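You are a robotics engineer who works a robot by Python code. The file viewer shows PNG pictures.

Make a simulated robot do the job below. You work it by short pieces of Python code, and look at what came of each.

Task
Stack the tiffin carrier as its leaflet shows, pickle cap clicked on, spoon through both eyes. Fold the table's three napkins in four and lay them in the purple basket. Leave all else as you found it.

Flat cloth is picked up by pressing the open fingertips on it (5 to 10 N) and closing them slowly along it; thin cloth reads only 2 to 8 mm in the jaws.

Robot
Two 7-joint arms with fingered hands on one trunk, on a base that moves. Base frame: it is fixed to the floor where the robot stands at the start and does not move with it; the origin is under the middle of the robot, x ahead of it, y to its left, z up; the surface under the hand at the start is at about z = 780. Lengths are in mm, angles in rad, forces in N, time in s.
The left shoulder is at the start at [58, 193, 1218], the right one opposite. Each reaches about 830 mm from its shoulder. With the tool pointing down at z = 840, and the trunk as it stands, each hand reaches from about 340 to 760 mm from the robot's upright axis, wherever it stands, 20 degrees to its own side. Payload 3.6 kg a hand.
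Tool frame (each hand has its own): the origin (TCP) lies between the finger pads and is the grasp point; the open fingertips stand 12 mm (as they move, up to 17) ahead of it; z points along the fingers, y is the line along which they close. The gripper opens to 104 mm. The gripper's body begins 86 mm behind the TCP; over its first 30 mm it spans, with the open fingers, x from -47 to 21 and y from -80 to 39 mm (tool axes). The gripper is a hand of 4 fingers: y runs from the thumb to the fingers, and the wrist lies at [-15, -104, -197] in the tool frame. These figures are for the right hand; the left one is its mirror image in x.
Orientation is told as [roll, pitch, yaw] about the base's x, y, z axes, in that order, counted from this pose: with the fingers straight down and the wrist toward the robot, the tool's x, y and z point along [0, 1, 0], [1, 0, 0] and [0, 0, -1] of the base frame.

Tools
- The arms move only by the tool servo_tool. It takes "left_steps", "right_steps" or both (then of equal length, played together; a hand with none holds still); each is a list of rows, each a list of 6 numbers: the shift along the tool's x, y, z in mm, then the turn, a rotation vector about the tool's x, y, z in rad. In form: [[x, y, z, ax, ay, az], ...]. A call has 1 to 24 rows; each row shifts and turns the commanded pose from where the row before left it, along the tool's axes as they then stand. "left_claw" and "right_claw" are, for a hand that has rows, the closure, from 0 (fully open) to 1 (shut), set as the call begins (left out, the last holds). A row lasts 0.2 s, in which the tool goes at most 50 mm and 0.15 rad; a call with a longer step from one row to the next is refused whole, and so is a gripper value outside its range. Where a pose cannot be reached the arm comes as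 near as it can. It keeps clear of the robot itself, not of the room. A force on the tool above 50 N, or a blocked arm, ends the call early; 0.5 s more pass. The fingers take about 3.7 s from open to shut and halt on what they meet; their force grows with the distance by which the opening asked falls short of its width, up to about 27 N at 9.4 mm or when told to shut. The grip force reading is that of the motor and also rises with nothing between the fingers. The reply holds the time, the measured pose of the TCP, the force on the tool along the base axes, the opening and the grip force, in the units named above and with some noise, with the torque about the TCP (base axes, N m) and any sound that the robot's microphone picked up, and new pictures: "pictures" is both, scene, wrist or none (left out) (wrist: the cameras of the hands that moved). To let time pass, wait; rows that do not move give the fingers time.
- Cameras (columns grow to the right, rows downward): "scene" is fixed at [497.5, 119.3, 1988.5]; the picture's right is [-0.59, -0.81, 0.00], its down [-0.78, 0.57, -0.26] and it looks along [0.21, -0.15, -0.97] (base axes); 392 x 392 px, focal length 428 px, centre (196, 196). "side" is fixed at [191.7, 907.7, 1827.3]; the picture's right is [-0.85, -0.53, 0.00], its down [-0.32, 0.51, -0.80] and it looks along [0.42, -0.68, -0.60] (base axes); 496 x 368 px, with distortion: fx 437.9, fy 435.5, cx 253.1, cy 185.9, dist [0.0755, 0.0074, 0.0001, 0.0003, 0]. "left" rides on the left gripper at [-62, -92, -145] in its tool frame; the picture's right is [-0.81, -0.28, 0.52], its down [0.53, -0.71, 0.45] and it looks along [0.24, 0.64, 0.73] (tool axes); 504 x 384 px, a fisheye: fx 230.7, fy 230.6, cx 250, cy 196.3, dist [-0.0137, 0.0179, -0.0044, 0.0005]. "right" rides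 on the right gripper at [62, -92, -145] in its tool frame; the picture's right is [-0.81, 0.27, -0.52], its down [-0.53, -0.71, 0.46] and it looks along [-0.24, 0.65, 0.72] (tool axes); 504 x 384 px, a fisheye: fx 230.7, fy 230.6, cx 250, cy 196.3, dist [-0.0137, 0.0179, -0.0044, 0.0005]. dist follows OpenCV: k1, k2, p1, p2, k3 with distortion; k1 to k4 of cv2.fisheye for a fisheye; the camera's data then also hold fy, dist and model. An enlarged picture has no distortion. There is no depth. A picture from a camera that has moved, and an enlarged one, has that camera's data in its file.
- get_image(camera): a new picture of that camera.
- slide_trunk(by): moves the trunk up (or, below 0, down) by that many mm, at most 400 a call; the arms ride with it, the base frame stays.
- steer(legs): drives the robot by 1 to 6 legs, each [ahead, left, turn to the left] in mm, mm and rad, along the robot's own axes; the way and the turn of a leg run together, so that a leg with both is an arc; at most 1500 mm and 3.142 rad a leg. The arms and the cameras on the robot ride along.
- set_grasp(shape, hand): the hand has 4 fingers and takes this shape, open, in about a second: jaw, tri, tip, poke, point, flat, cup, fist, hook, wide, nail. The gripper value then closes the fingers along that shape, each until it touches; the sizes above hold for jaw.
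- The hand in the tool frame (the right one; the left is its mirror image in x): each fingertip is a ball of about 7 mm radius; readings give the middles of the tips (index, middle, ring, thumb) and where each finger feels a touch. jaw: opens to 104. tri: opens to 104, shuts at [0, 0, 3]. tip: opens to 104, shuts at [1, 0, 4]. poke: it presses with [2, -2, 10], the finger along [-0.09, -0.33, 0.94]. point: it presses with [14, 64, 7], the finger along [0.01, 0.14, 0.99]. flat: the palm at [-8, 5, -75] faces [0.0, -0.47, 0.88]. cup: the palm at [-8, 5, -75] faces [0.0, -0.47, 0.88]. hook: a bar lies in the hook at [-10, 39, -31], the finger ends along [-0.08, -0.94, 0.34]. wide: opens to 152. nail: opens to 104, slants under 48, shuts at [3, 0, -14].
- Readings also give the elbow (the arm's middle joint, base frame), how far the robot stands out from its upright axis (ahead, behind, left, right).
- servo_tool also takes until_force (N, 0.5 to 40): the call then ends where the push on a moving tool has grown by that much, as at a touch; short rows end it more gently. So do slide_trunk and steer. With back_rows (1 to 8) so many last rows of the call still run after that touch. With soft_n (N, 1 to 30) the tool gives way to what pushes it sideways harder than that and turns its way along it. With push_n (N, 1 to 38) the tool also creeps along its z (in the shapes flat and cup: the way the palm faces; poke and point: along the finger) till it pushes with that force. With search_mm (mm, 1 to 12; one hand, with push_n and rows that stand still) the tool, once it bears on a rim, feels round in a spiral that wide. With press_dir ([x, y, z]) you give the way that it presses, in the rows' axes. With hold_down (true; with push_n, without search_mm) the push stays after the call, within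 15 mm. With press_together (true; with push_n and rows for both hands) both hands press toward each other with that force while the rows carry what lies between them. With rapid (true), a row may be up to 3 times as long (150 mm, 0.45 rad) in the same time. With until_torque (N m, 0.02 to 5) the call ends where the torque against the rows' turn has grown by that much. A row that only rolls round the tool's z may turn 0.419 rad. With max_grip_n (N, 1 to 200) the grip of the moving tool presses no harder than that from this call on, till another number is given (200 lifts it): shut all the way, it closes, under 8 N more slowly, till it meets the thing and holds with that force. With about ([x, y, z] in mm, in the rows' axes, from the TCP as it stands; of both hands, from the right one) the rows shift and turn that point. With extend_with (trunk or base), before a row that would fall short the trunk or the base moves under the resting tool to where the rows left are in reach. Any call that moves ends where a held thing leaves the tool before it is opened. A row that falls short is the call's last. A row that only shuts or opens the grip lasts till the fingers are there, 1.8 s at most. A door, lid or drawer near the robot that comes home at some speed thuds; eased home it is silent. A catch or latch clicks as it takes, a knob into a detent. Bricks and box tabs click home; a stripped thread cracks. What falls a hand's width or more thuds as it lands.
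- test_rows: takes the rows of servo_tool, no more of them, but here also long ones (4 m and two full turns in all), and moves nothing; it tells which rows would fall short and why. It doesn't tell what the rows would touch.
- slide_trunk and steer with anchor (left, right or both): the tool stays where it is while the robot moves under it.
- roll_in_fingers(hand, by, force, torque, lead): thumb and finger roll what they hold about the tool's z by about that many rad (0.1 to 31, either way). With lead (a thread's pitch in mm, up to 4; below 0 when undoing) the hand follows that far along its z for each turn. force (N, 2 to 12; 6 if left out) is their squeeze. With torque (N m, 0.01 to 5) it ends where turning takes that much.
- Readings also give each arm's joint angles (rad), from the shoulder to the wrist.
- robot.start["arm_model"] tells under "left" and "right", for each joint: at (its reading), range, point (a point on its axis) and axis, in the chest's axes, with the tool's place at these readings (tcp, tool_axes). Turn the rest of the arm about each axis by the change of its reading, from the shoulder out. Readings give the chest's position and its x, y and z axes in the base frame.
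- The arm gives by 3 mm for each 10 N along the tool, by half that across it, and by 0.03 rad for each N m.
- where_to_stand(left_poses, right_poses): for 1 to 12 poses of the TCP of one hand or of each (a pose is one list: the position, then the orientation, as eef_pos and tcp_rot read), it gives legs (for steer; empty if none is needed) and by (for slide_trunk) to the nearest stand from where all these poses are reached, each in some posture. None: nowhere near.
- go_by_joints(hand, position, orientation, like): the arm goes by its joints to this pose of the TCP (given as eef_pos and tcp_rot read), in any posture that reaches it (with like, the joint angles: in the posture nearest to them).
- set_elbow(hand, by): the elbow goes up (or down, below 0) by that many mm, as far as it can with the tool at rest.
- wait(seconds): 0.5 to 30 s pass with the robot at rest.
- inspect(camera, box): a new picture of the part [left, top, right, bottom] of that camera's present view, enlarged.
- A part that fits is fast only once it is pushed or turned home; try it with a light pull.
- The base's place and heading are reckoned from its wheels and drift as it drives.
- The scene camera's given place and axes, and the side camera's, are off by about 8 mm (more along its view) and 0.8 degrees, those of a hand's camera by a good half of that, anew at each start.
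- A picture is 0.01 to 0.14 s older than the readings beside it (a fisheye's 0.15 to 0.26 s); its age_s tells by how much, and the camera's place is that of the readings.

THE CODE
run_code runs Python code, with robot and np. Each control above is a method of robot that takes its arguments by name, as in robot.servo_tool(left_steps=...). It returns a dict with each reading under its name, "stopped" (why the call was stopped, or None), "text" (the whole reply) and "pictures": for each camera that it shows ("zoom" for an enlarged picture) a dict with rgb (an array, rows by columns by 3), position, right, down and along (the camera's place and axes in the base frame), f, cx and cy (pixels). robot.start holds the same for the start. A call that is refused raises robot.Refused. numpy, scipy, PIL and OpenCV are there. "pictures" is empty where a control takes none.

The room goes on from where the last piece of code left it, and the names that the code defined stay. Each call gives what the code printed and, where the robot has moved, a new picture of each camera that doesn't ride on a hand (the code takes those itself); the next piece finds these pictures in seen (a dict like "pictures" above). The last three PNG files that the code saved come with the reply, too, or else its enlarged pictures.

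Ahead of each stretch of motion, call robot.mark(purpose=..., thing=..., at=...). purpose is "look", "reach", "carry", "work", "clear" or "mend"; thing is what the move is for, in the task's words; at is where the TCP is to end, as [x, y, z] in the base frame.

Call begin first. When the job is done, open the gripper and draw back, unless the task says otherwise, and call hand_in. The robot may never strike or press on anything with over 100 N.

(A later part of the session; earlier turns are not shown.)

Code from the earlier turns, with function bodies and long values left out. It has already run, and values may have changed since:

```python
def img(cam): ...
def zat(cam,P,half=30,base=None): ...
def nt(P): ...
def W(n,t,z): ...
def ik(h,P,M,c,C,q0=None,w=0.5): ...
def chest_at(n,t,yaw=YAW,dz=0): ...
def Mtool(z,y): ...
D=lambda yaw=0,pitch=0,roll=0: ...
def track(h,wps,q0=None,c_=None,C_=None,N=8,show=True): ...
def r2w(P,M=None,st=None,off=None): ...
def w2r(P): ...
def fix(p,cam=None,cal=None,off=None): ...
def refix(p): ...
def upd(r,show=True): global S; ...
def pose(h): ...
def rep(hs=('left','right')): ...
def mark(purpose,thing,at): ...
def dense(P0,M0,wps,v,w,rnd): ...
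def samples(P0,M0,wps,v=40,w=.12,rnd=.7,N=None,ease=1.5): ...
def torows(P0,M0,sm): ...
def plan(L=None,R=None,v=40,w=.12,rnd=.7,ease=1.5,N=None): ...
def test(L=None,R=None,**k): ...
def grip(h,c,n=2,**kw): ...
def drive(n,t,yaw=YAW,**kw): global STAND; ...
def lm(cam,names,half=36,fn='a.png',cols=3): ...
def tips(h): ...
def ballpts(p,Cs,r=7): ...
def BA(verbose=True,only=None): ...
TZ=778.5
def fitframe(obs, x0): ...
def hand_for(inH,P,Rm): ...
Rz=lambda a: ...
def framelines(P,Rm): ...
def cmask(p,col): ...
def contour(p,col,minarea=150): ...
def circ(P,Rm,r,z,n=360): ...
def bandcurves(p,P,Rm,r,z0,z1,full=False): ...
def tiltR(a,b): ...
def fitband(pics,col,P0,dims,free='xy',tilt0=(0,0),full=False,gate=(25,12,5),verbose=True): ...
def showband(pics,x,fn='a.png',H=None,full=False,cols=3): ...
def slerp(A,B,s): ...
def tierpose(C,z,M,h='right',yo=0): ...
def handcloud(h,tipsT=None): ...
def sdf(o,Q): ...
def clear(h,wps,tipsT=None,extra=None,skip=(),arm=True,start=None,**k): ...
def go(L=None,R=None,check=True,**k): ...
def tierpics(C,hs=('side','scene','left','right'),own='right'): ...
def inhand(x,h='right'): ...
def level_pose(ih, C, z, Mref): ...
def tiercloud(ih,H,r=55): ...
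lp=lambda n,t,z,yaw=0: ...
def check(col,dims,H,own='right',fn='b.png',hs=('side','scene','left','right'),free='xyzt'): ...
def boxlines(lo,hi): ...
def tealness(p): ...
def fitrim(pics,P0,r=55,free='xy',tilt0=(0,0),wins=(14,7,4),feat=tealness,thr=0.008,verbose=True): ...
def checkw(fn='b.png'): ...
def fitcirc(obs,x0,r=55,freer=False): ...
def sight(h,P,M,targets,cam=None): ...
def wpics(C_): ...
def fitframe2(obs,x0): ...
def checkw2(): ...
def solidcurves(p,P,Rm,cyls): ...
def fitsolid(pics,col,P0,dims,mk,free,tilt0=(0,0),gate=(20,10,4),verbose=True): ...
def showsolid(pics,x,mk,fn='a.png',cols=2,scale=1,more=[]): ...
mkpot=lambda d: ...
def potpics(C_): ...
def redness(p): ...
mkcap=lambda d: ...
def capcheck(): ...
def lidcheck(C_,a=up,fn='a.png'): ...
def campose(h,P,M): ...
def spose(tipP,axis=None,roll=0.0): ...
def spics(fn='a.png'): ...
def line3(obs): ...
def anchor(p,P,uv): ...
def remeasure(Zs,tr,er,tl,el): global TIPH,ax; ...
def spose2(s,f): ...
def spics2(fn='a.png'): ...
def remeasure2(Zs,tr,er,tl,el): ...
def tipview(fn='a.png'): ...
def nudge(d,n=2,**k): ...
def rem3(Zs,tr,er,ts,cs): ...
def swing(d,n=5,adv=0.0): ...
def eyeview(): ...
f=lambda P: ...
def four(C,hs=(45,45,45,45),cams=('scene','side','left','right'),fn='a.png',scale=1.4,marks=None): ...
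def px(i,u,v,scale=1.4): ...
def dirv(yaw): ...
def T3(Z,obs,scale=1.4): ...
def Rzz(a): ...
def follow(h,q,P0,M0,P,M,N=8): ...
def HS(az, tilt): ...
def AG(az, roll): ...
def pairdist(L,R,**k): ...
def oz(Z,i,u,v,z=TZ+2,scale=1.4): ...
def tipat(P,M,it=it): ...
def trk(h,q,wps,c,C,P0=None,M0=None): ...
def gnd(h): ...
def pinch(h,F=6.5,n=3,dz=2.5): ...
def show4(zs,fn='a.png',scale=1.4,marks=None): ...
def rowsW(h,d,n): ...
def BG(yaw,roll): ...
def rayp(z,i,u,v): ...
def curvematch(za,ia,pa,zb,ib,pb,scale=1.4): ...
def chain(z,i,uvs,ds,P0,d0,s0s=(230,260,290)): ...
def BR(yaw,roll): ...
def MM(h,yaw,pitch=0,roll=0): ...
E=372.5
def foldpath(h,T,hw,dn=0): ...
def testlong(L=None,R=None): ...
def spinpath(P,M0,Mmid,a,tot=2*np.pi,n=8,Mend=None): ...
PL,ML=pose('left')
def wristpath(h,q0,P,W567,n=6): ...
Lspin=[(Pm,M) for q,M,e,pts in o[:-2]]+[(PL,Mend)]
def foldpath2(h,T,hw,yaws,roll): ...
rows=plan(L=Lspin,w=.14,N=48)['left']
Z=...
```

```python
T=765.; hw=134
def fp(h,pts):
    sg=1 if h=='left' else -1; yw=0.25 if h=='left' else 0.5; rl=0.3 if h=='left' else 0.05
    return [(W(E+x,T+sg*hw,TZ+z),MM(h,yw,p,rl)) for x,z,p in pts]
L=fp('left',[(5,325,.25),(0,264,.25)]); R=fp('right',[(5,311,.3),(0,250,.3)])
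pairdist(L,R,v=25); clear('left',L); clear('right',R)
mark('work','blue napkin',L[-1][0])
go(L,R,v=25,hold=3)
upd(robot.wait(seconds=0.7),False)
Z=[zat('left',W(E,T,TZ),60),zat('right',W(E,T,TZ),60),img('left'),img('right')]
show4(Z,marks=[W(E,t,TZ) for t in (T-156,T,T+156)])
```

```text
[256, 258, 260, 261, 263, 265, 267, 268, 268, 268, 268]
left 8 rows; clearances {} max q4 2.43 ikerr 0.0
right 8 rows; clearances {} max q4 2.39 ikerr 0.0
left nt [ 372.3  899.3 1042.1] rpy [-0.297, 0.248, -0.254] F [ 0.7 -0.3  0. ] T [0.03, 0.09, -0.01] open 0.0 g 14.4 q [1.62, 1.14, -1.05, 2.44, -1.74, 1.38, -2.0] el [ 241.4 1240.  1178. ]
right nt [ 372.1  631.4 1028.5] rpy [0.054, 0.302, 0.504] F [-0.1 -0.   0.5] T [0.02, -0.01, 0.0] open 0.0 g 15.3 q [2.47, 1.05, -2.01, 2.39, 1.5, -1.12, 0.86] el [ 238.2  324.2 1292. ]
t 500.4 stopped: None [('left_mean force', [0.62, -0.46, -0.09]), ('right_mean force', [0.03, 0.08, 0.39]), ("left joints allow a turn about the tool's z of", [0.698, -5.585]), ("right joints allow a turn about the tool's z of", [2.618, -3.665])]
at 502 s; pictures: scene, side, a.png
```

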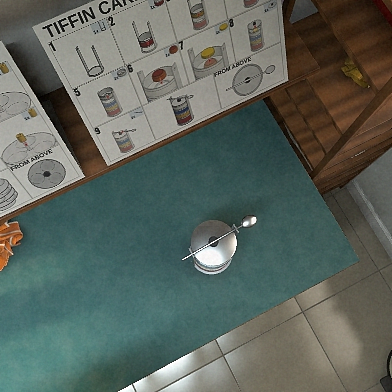

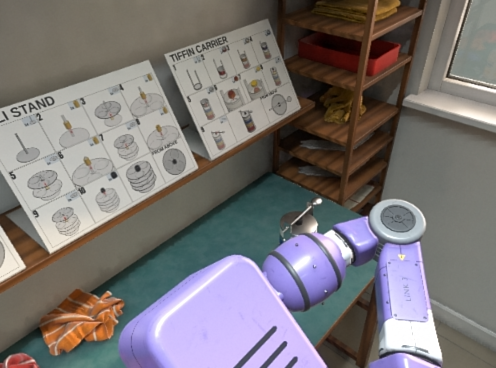

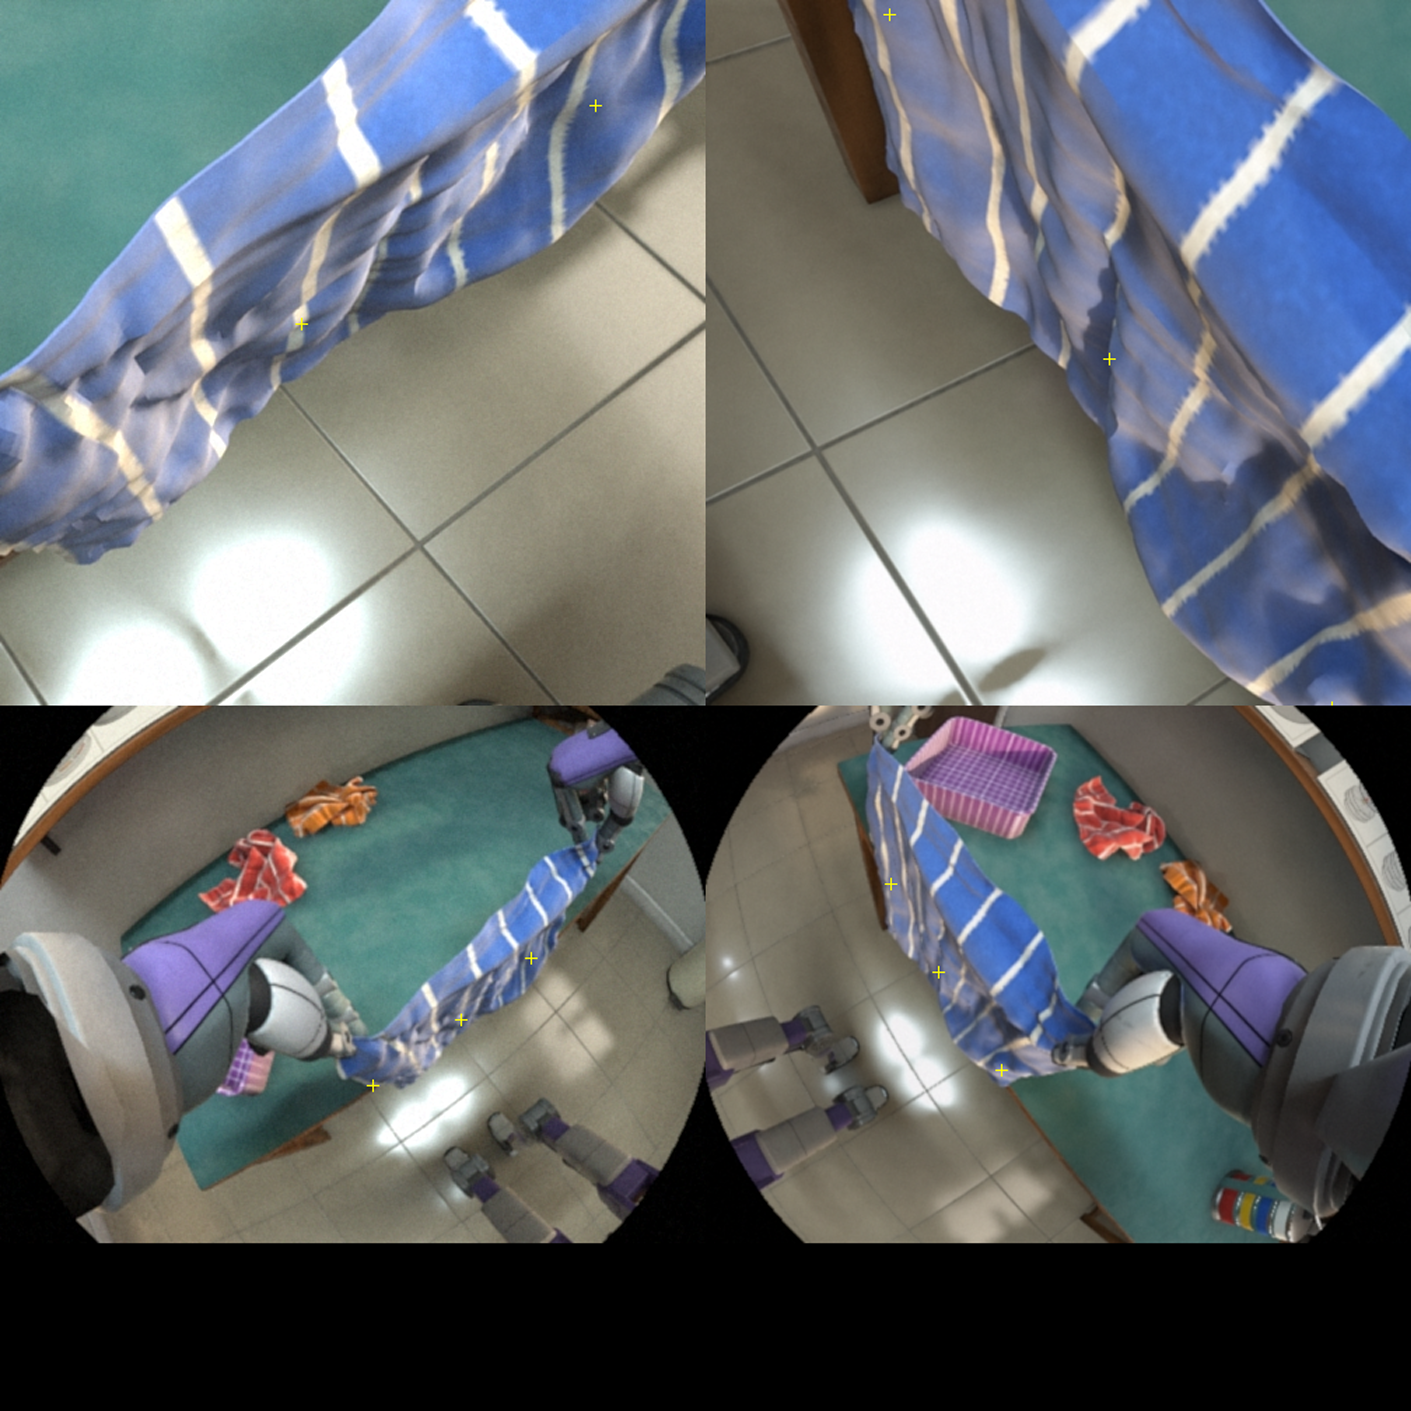

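```python
for a,b in [((160,513),(928,232)),((222,452),(998,303)),((277,385),(1064,365)),((460,284),(1128,512)),((557,238),(1168,612)),((663,117),(1253,690))]: T3(Z,{0:a,1:b})
Z2=[zat('right',W(E,620,TZ),45),zat('left',W(E,620,TZ),30),zat('left',W(E,910,TZ),40),zat('right',W(E,910,TZ),30)]
show4(Z2,marks=[W(E,t,TZ) for t in (T-156,T,T+156)])
```

```text
[348.4 853.8 737.2] [1.7, 1.7]
[354.8 816.1 735.5] [0.0, 0.0]
[362.8 779.9 741. ] [0.1, 0.1]
[347.6 709.8 788.9] [0.0, 0.0]
[339.8 671.7 795.1] [0.5, 0.5]
[346.1 635.6 840.6] [1.6, 1.6]
at 502 s; pictures: a.png
```

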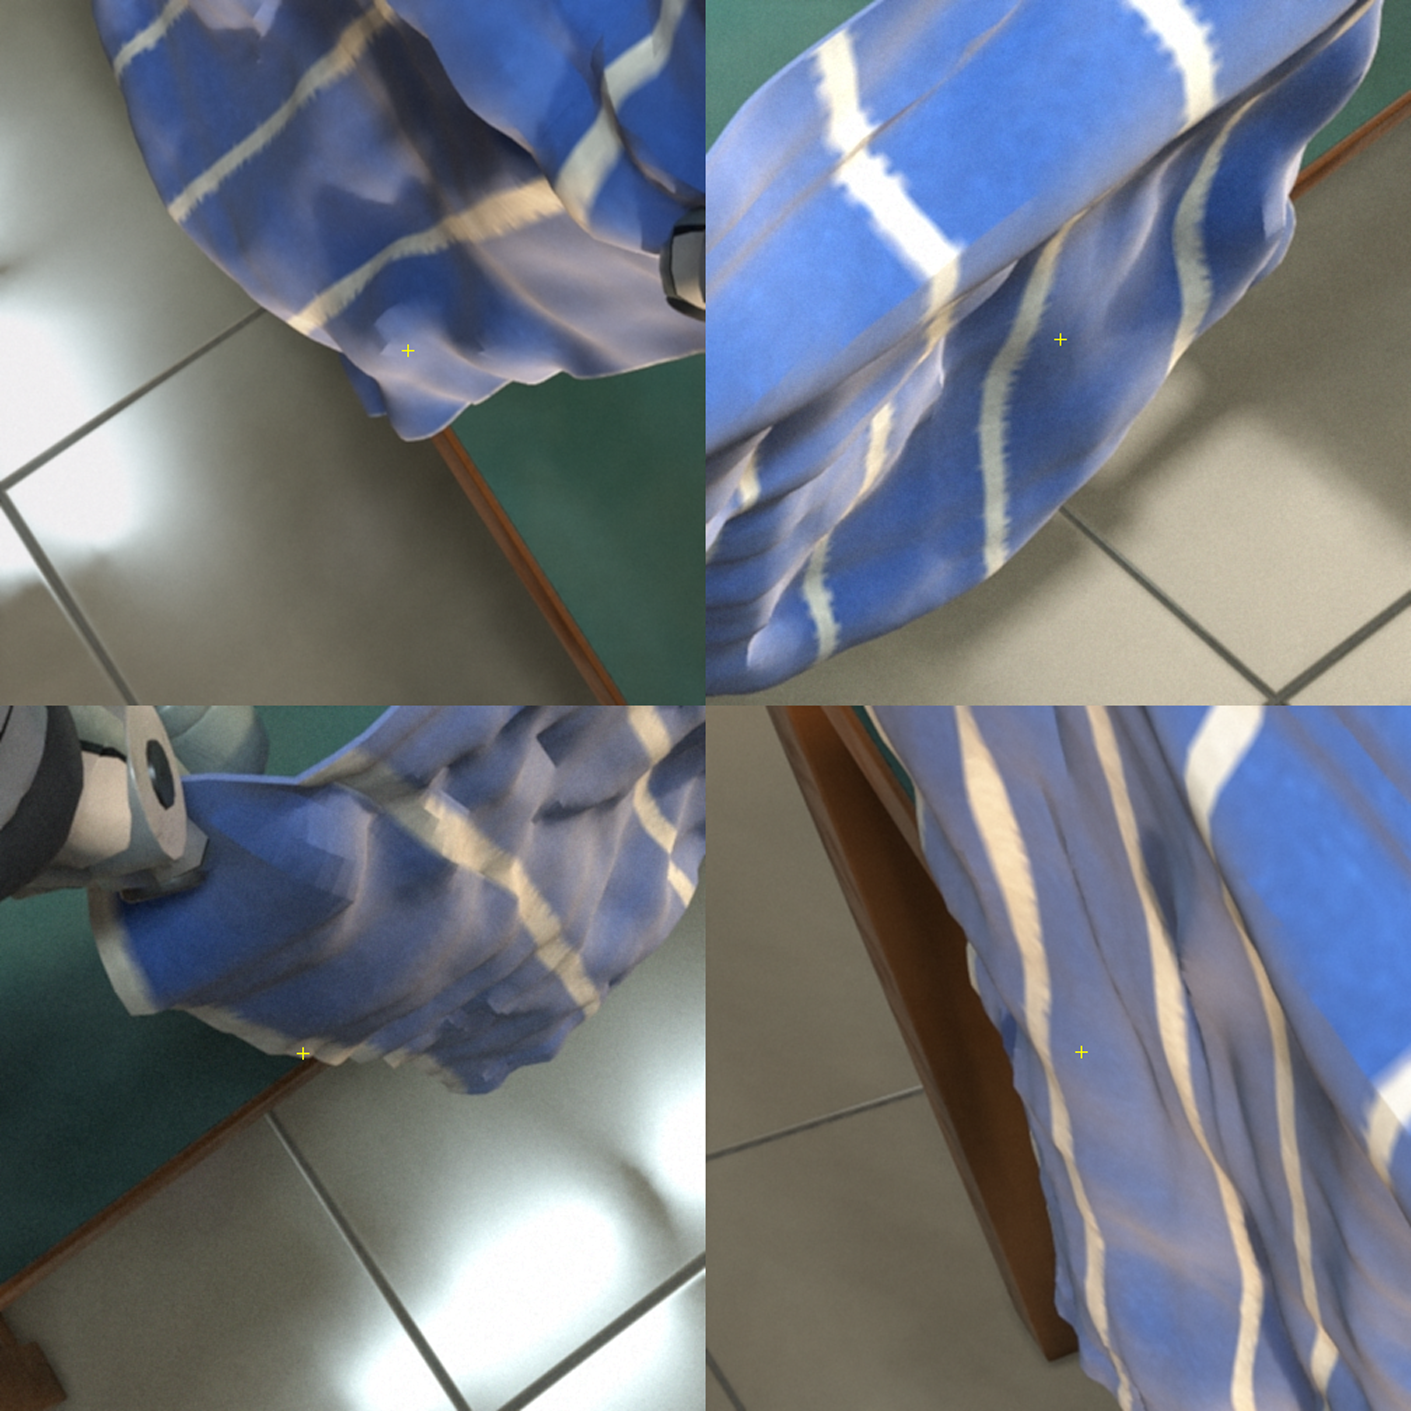

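```python
hw=138
L=fp('left',[(-35,264,.45)]); R=fp('right',[(-35,250,.47)])
test(L,R,v=20)
mark('work','blue napkin',L[-1][0])
go(L,R,v=20,hold=3)
upd(robot.wait(seconds=0.7),False)
Z=[zat('left',W(E-30,T,TZ),60),zat('right',W(E-30,T,TZ),60),zat('left',W(E-30,620,TZ),35),zat('right',W(E-30,620,TZ),45)]
show4(Z,marks=[W(E,t,TZ) for t in (T-156,T,T+156)])
```

```text
4 rows every row is in reach
left fingertips at the last pose, as now bent (base frame): [[479.0, 835.0, 1038.0], [510.0, 853.0, 1091.0], [516.0, 869.0, 1094.0], [479.0, 845.0, 1039.0]]
right fingertips at the last pose, as now bent (base frame): [[435.0, 567.0, 1022.0], [460.0, 562.0, 1081.0], [467.0, 547.0, 1088.0], [430.0, 562.0, 1028.0]]
left nt [ 338.1  903.1 1041.9] rpy [-0.3, 0.449, -0.25] F [ 0.9 -1.4  0.4] T [0.1, 0.11, -0.01] open 0.0 g 14.5 q [1.64, 1.1, -1.06, 2.41, -1.57, 1.51, -1.96] el [ 252.3 1234.6 1179. ]
right nt [ 337.8  627.1 1028.8] rpy [0.051, 0.471, 0.495] F [0.3 1.2 0.5] T [0.0, 0.02, 0.0] open 0.0 g 15.4 q [2.48, 1.0, -2.0, 2.39, 1.65, -1.23, 0.88] el [ 248.9  333.9 1300. ]
t 503.2 stopped: None [('left_mean force', [0.43, -1.55, 0.26]), ('right_mean force', [0.38, 1.06, 0.4]), ("left joints allow a turn about the tool's z of", [0.698, -5.585]), ("right joints allow a turn about the tool's z of", [2.618, -3.665])]
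at 504 s; pictures: scene, side, a.png
```

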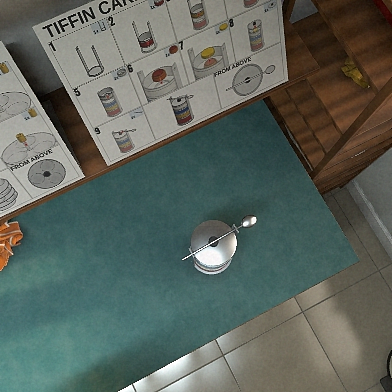

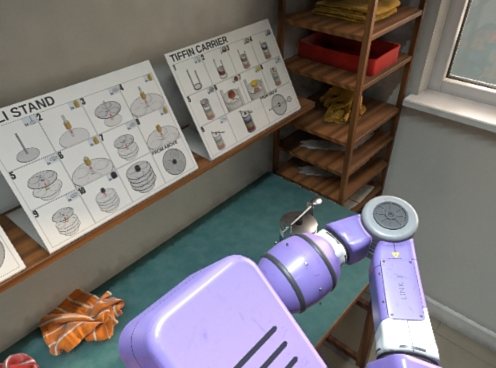

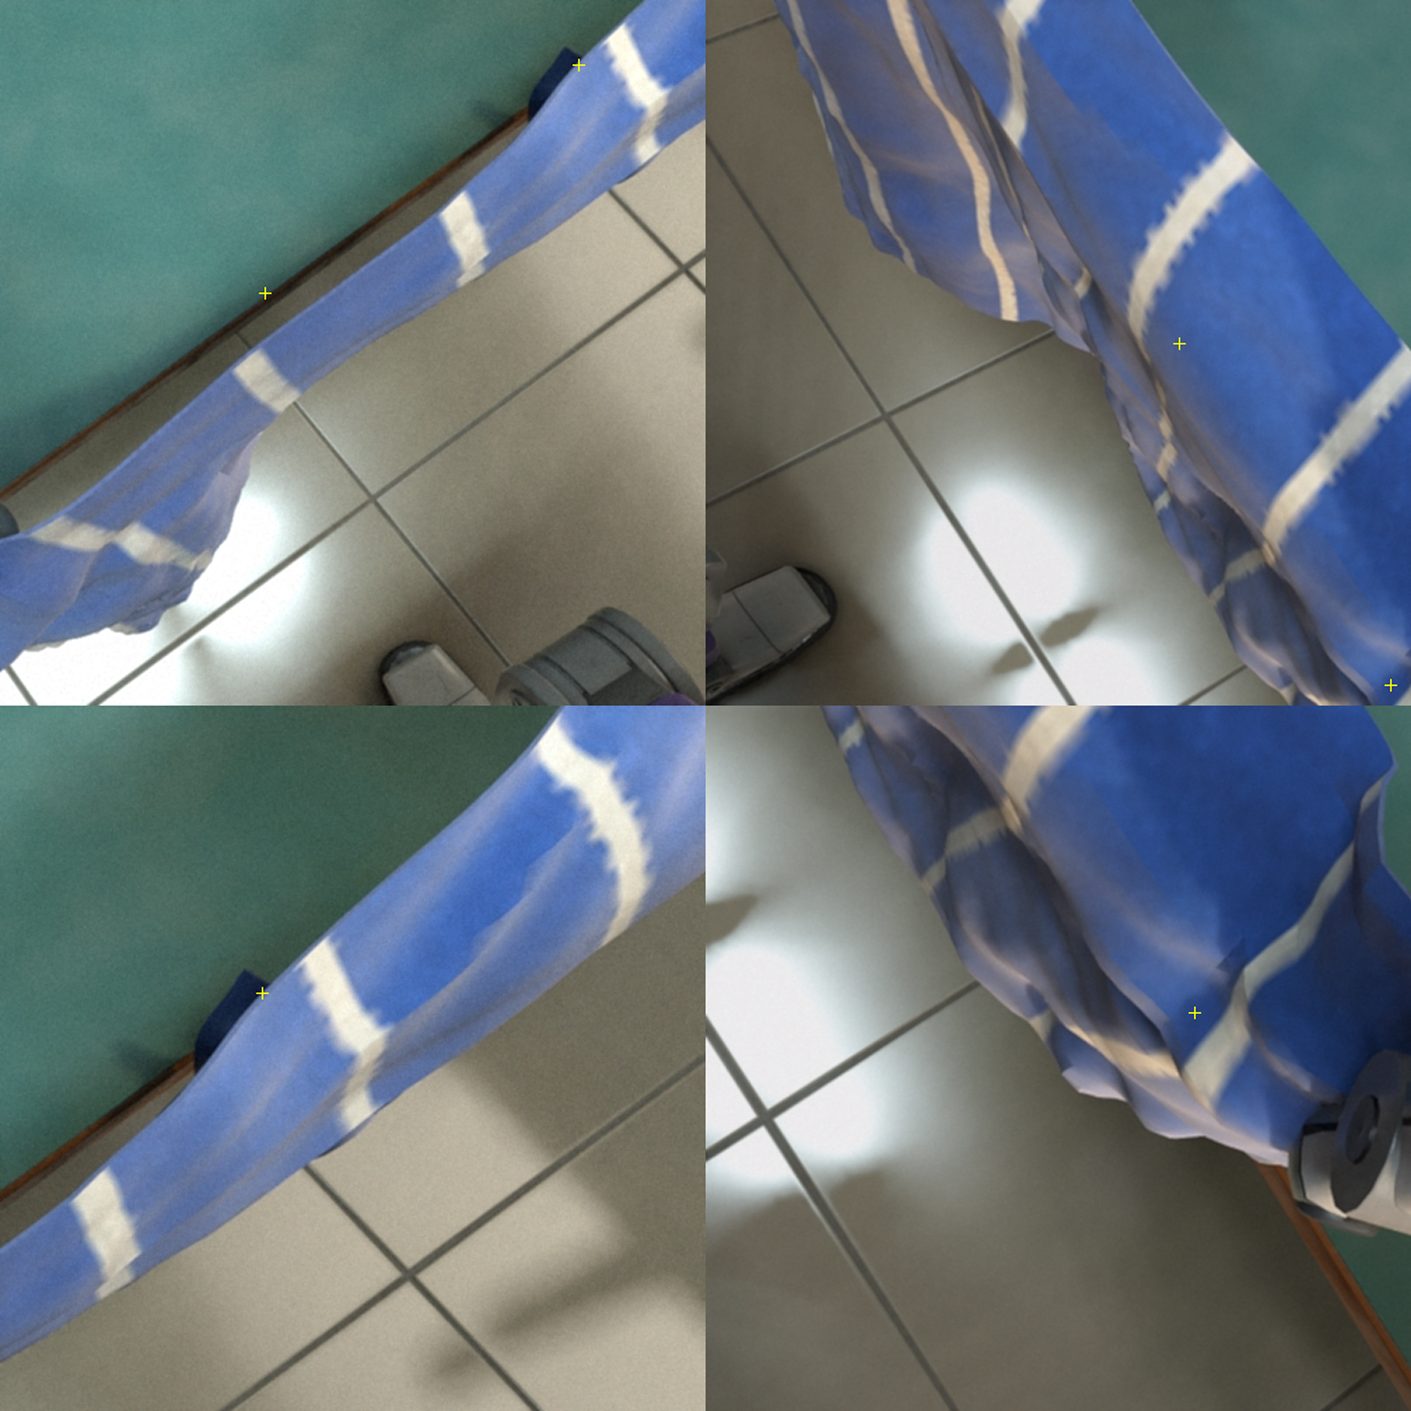

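```python
R=[(W(E-75,T-hw+4,TZ+262),MM('right',0.6,0.65,0.05))]
test(R=R,v=20)
mark('work','blue napkin',R[-1][0])
go(R=R,v=20,hold=3)
upd(robot.wait(seconds=0.5),False)
Z=[zat('left',W(E-30,T,TZ),60),zat('right',W(E-30,T,TZ),60),zat('left',W(E-30,620,TZ),35),zat('right',W(E-30,620,TZ),45)]
show4(Z,marks=[W(E,t,TZ) for t in (T-156,T,T+156)])
```

```text
4 rows every row is in reach
right fingertips at the last pose, as now bent (base frame): [[395.0, 578.0, 1033.0], [429.0, 579.0, 1088.0], [439.0, 566.0, 1094.0], [391.0, 572.0, 1040.0]]
right nt [ 297.1  631.  1040.4] rpy [0.047, 0.653, 0.598] F [0.3 1.6 0.4] T [-0.03, -0.03, 0.0] open 0.0 g 15.1 q [2.52, 0.89, -1.99, 2.4, 1.84, -1.32, 0.83] el [ 268.8  356.2 1319. ]
t 506.0 stopped: None [('left_mean force', [0.37, -1.84, 0.29]), ('right_mean force', [0.4, 1.43, 0.37]), ("right joints allow a turn about the tool's z of", [2.618, -3.665])]
at 507 s; pictures: scene, side, a.png
```

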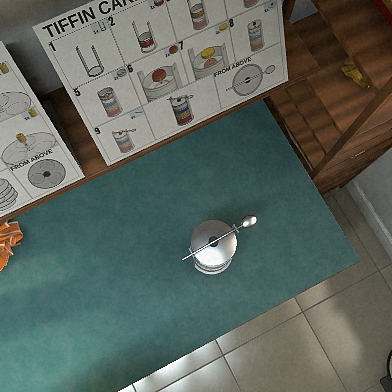

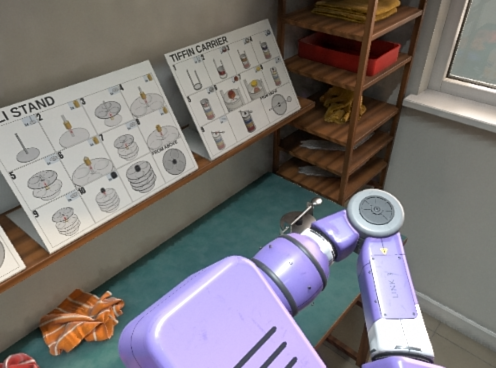

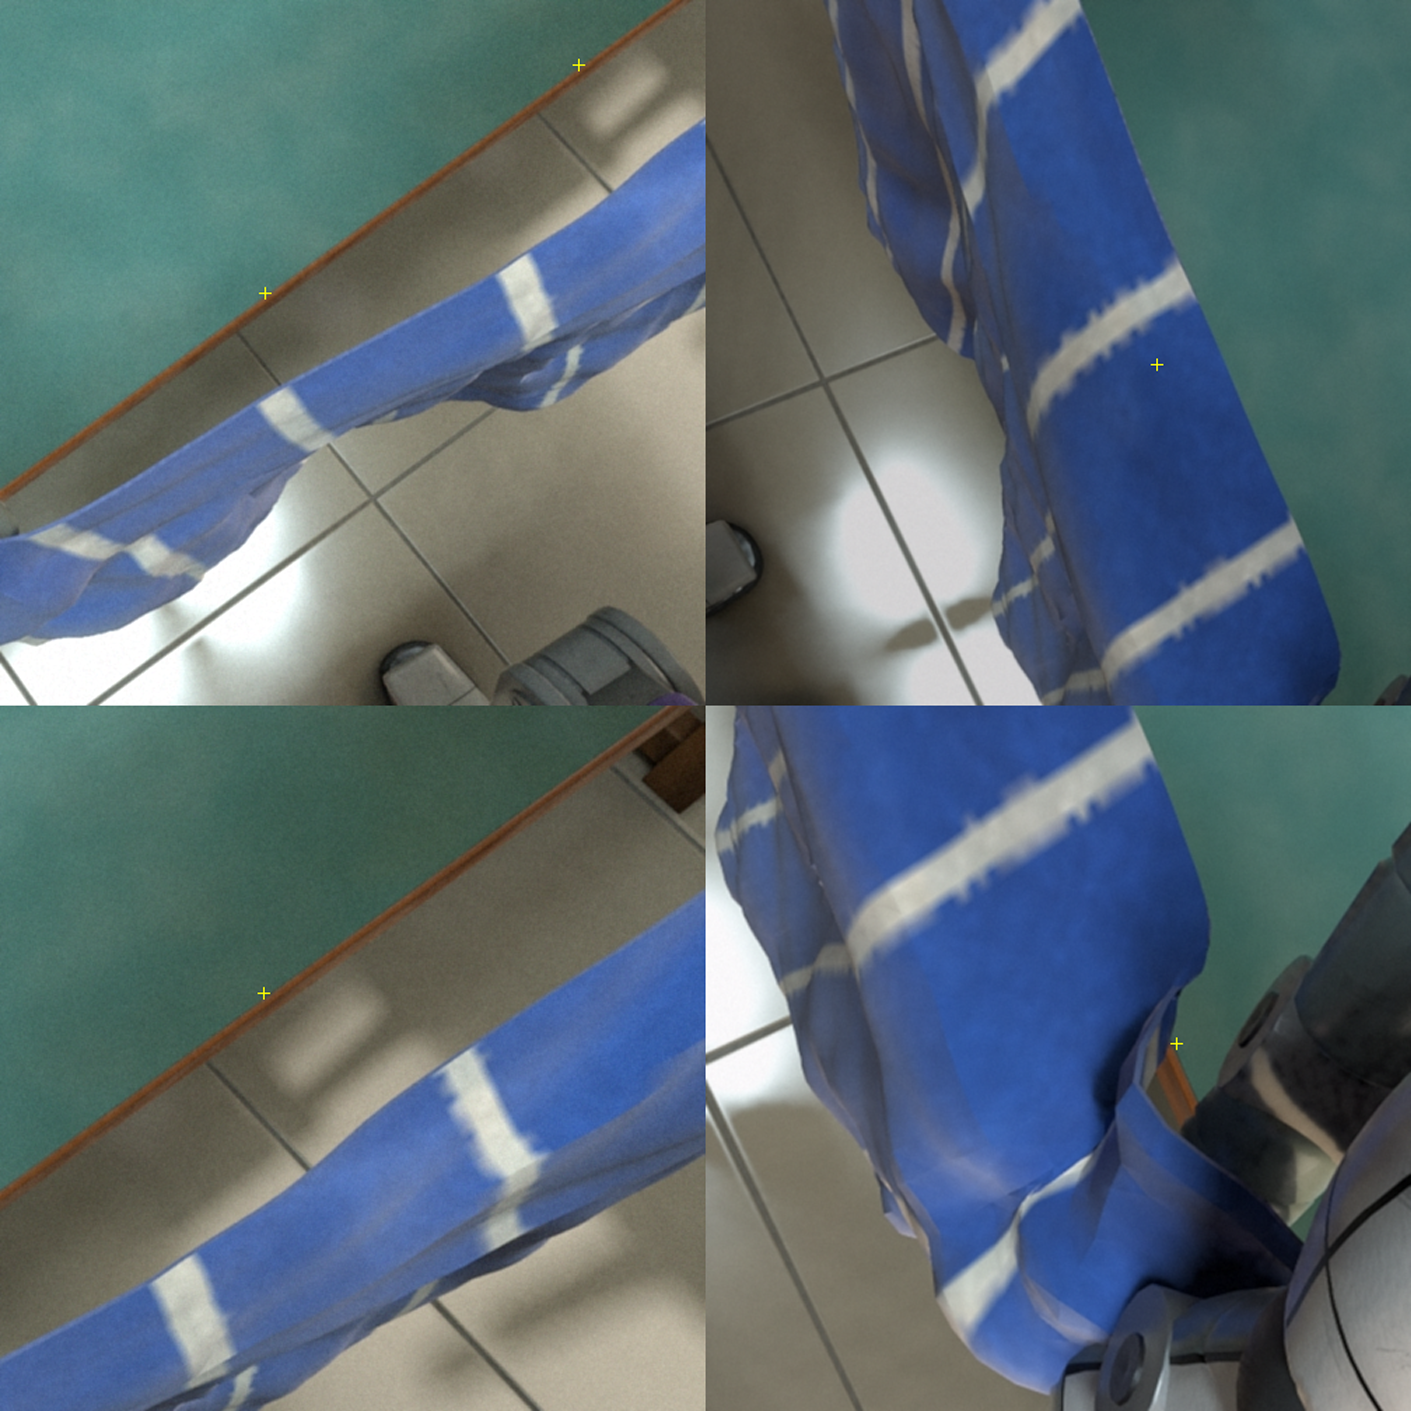

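```python
hw=137
def fp(h,pts):
    sg=1 if h=='left' else -1; yw=0.25 if h=='left' else 0.2; rl=0.3 if h=='left' else 0.0
    return [(W(E+x,T+sg*hw,TZ+z),MM(h,yw,p,rl)) for x,z,p in pts]
L=fp('left',[(-15,263,.45),(45,257,.4),(100,231,.35),(128,190,.3)]); R=fp('right',[(-15,250,.55),(45,244,.45),(98,218,.35),(126,177,.3)])
pairdist(L,R,v=20); test(L,R,v=20)
mark('work','blue napkin',L[-1][0])
go(L,R,v=20,hold=2)
Z=[zat('left',W(E+20,T,TZ),85),zat('right',W(E+20,T,TZ),85),img('left'),img('right')]
show4(Z,marks=[W(E,t,TZ) for t in (T-156,T,T+156)])
```

```text
[275, 275, 275, 275, 275, 275, 274, 274, 274, 274, 274, 274, 274, 274]
14 rows every row is in reach
left fingertips at the last pose, as now bent (base frame): [[640.0, 807.0, 965.0], [663.0, 828.0, 1021.0], [669.0, 845.0, 1023.0], [640.0, 817.0, 966.0]]
right fingertips at the last pose, as now bent (base frame): [[597.0, 541.0, 950.0], [608.0, 531.0, 1012.0], [610.0, 515.0, 1020.0], [589.0, 538.0, 954.0]]
left nt [500.1 901.9 968.8] rpy [-0.302, 0.298, -0.25] F [ 0.6 -0.5  0.3] T [0.07, 0.07, -0.01] open 0.0 g 15.4 q [1.54, 0.89, -1.15, 1.88, -1.84, 1.28, -2.33] el [ 294.3 1191.4 1139. ]
right nt [499.  628.  955.4] rpy [0.0, 0.297, 0.202] F [0.2 0.3 0.3] T [-0.02, 0.04, 0.02] open 0.0 g 15.5 q [2.27, 0.78, -2.09, 1.93, 1.34, -1.0, 1.02] el [ 308.9  378.4 1274. ]
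t 511.5 stopped: None [('left_mean force', [0.59, -0.7, 0.3]), ('right_mean force', [0.37, 0.42, 0.31]), ("left joints allow a turn about the tool's z of", [0.349, -2.618]), ("right joints allow a turn about the tool's z of", [2.793, -2.443])]
at 512 s; pictures: scene, side, a.png
```

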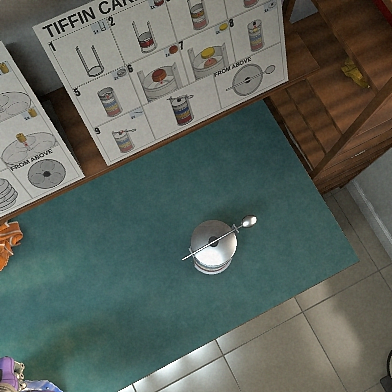

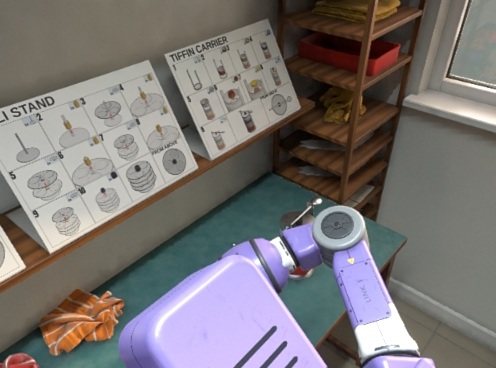

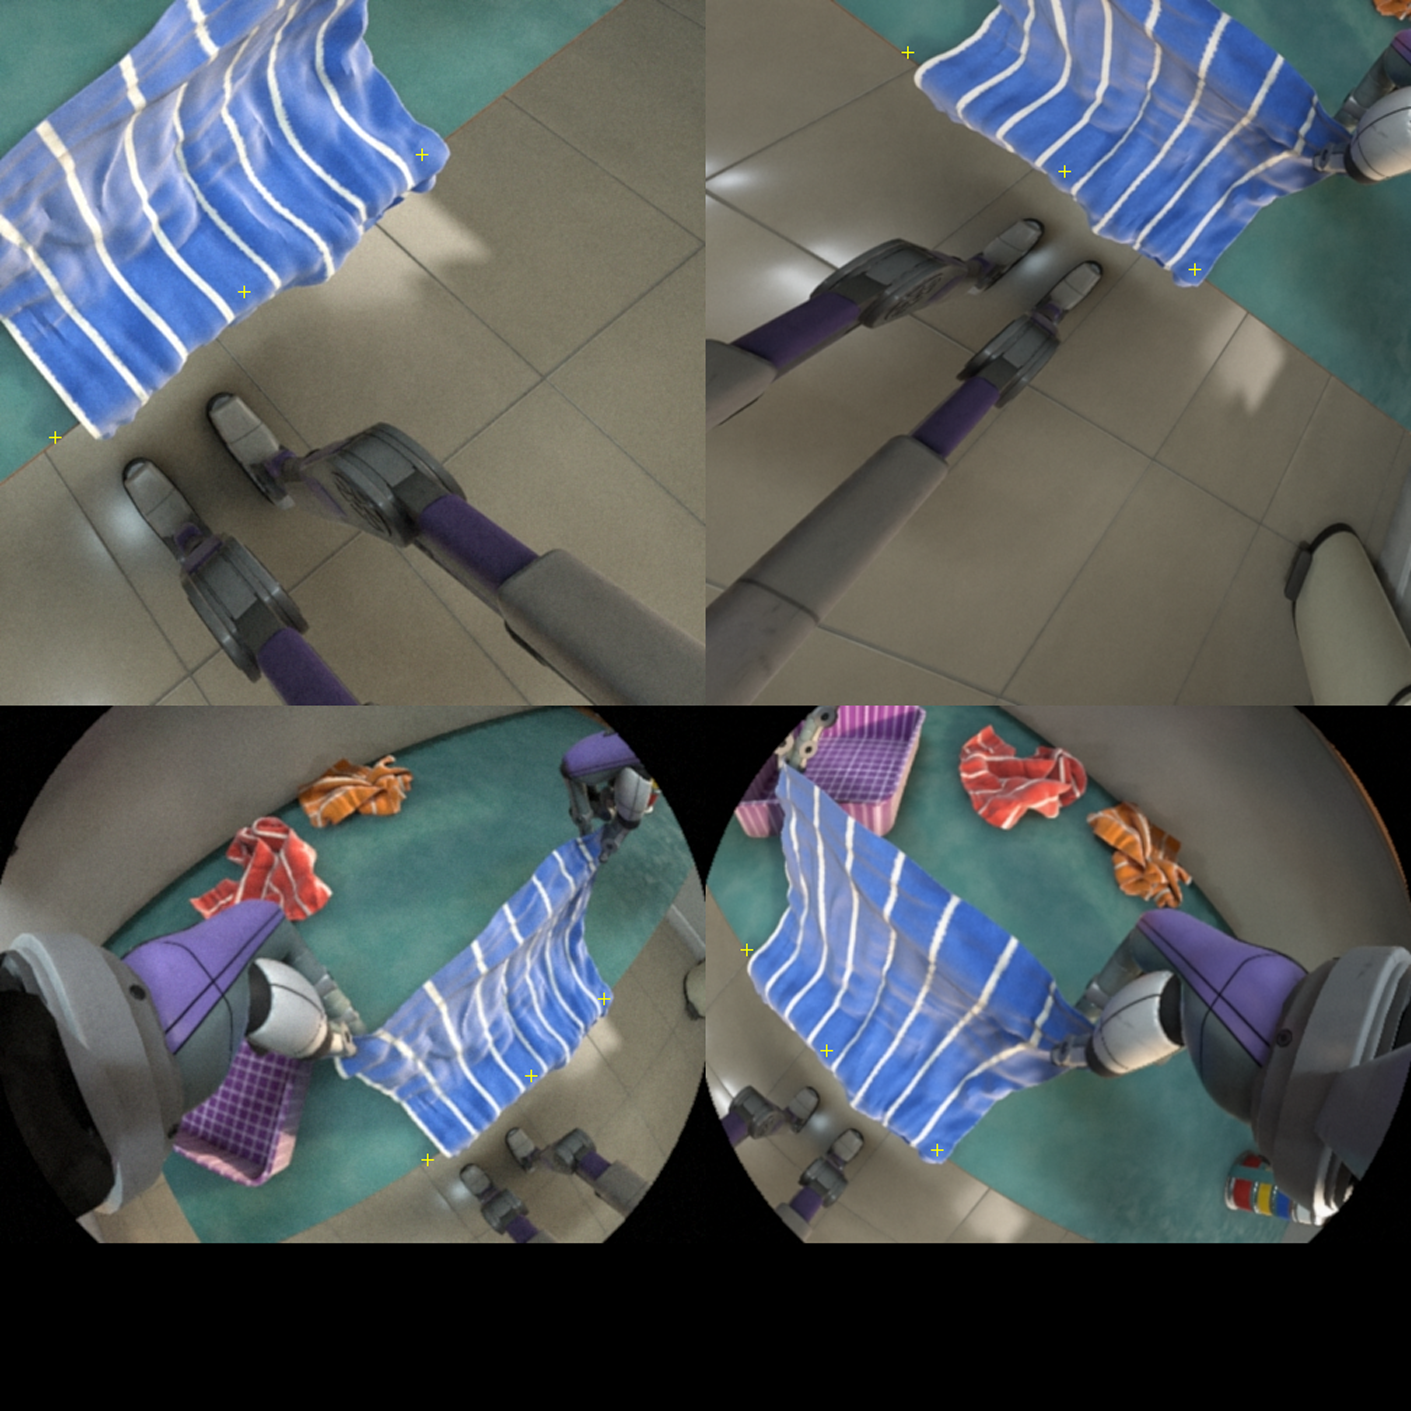

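```python
Cc=W(E+70,760,TZ+70)
Z=[zat('left',Cc,100),zat('right',Cc,100),zat('left',W(E,890,TZ),30),zat('right',W(E,610,TZ),30)]
show4(Z)
```

```text
at 512 s; pictures: a.png
```

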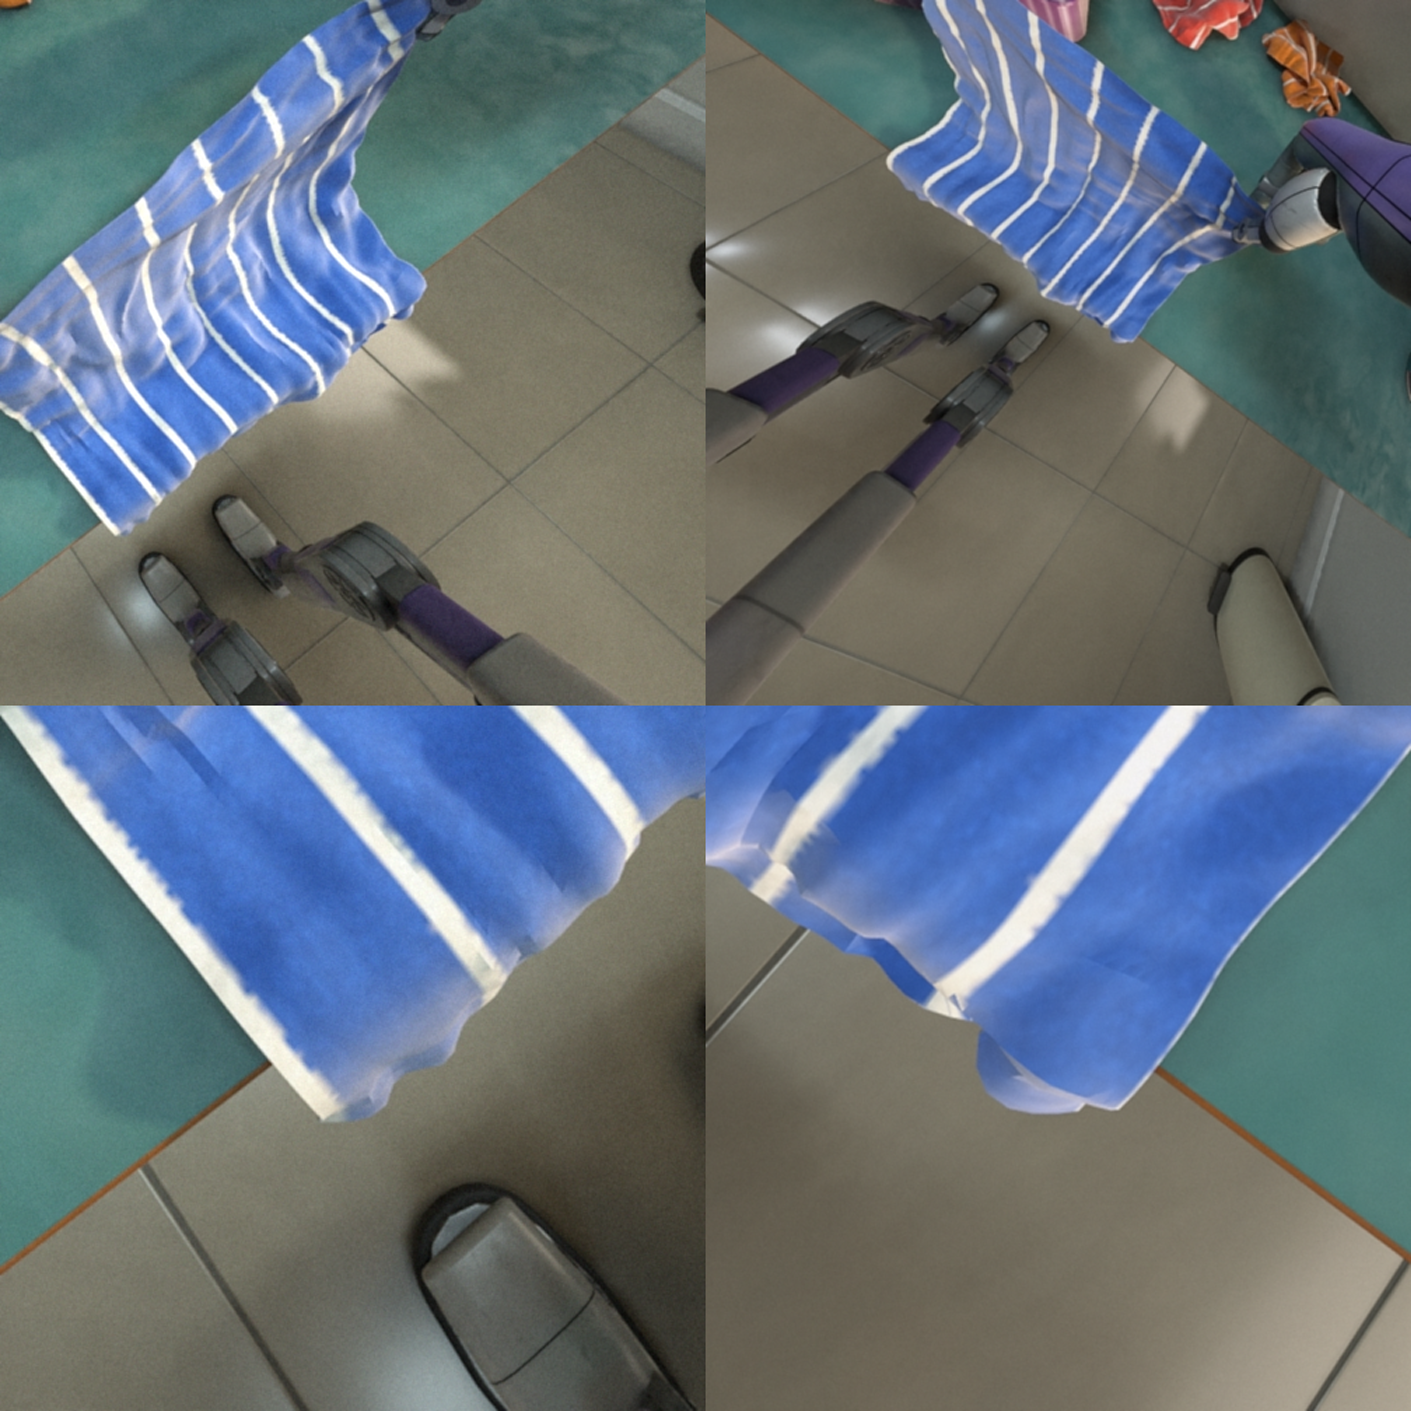

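```python
def arcl(Q): return round(sum(np.linalg.norm(a-b) for a,b in zip(Q[:-1],Q[1:])),1)
Q=curvematch(Z[0],0,[(140,200),(152,240),(147,275),(155,320),(168,355),(200,392),(235,430)],Z[1],1,[(1035,15),(1042,75),(1055,125),(1048,178),(1020,208),(995,237)]); print(arcl(Q))
Q=curvematch(Z[0],0,[(68,262),(95,305),(108,340),(122,372),(160,420),(193,465)],Z[1],1,[(980,0),(1008,75),(1018,145),(1000,182),(963,212)]); print(arcl(Q))
Q=curvematch(Z[1],1,[(1203,143),(1180,190),(1150,225),(1115,270),(1100,287),(1083,307)],Z[0],0,[(308,40),(340,95),(310,135),(280,175),(272,225),(290,285),(352,340)]); print(arcl(Q))
Q=curvematch(Z[1],1,[(1155,110),(1138,160),(1118,205),(1100,228),(1080,250),(1043,293)],Z[0],0,[(257,90),(280,145),(235,205),(235,265),(265,325),(322,388)]); print(arcl(Q))
print(nt(oz(Z,2,270,1063)),nt(oz(Z,2,325,1117,z=TZ-3)),nt(oz(Z,3,1160,1070)),nt(oz(Z,3,1117,1108,z=TZ-3)))
```

```text
(140, 200) -> (1035, 15) [498. 809. 978.] 0.7
(152, 240) -> (1041, 65) [486. 803. 947.] 0.0
(147, 275) -> (1050, 106) [479. 800. 904.] 0.1
(155, 320) -> (1051, 152) [458. 794. 843.] 0.0
(168, 355) -> (1044, 182) [433. 790. 798.] 0.1
(200, 392) -> (1020, 208) [399. 787. 788.] 0.0
(235, 430) -> (995, 237) [364. 783. 777.] 0.1
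265.8
(68, 262) -> (980, 0) [494. 846. 958.] 5.5
(95, 305) -> (999, 52) [480. 840. 923.] 0.1
(108, 340) -> (1012, 104) [465. 835. 872.] 0.3
(122, 372) -> (1017, 146) [444. 829. 815.] 0.1
(160, 420) -> (995, 186) [400. 823. 781.] 0.3
(193, 465) -> (963, 212) [363. 824. 773.] 0.9
245.5
(1203, 143) -> (308, 40) [515. 692. 973.] 0.2
(1180, 190) -> (331, 107) [489. 680. 940.] 0.0
(1150, 225) -> (273, 216) [467. 675. 835.] 0.0
(1115, 270) -> (301, 294) [408. 666. 771.] 0.5
(1100, 287) -> (326, 317) [385. 666. 771.] 0.3
(1083, 307) -> (352, 340) [361. 665. 771.] 1.4
285.6
(1155, 110) -> (259, 94) [508. 729. 972.] 0.1
(1138, 160) -> (268, 162) [487. 720. 930.] 0.0
(1118, 205) -> (235, 255) [461. 714. 832.] 0.1
(1100, 228) -> (249, 294) [433. 712. 802.] 0.1
(1080, 250) -> (271, 332) [402. 712. 782.] 0.2
(1043, 293) -> (322, 388) [348. 708. 767.] 0.7
283.7
[370.9 902.7 780.5] [358.  900.1 775.5] [370.6 594.5 780.5] [361.6 595.2 775.5]
at 512 s; pictures: none, as the robot has not moved
```

```python
Zold=Z; T=752.
L=fp('left',[(180,125,.3),(234,82,.35)]); R=fp('right',[(174,118,.3),(224,80,.35)])
Lb=fp('left',[(150,128,.1),(60,85,-.1),(-13,18,-.3)]); Rb=fp('right',[(150,120,.1),(65,80,-.1),(-2,18,-.3)])
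testlong(L+Lb,R+Rb); clear('left',L+Lb,v=25); clear('right',R+Rb,v=25)
```

```text
every row is in reach
left 20 rows; clearances {'basket': (9, 6, 24), 'table': (9, 19, 24)} max q4 2.26 ikerr 0.0
right 18 rows; clearances {'table': (6, 17, 0)} max q4 2.32 ikerr 0.0
at 512 s; pictures: scene, side
```

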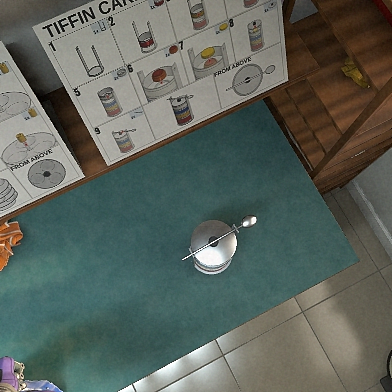

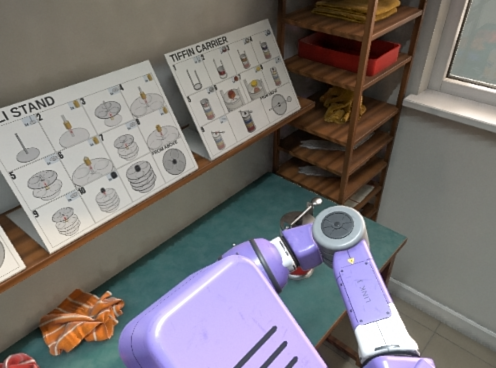

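```python
L=fp('left',[(178,135,.3),(221,106,.35)]); R=fp('right',[(172,128,.3),(210,102,.35)])
clear('left',L,v=25)
mark('work','blue napkin',L[-1][0])
go(L,R,v=25,hold=2)
Z=[Zold[2],Zold[3],zat('left',W(E,890,TZ),27),zat('right',W(E,610,TZ),27)]
show4(Z)
Z2=[zat('left',W(E+60,750,TZ),90),zat('right',W(E+60,750,TZ),90)]; show4(Z2,fn='b.png')
```

```text
left 7 rows; clearances {'basket': (25, 6, 24)} max q4 1.85 ikerr 0.0
left nt [593.4 889.7 884.2] rpy [-0.298, 0.347, -0.252] F [ 0.5 -0.5  0.4] T [0.06, 0.05, 0.0] open 0.0 g 15.0 q [1.53, 0.58, -1.21, 1.27, -1.84, 1.18, -2.64] el [ 343.4 1113.8 1108. ]
right nt [582.4 615.  880.2] rpy [-0.002, 0.349, 0.202] F [-0.1  0.3  0.6] T [-0.01, 0.02, 0.01] open 0.0 g 15.2 q [2.05, 0.58, -2.08, 1.41, 1.51, -0.88, 0.68] el [ 351.8  429.4 1223. ]
t 514.2 stopped: None [('left_mean force', [0.45, -0.52, 0.24]), ('right_mean force', [0.03, 0.24, 0.54]), ("left joints allow a turn about the tool's z of", [0.175, -1.571]), ("right joints allow a turn about the tool's z of", [1.745, -1.222])]
at 515 s; pictures: scene, side, a.png, b.png
```

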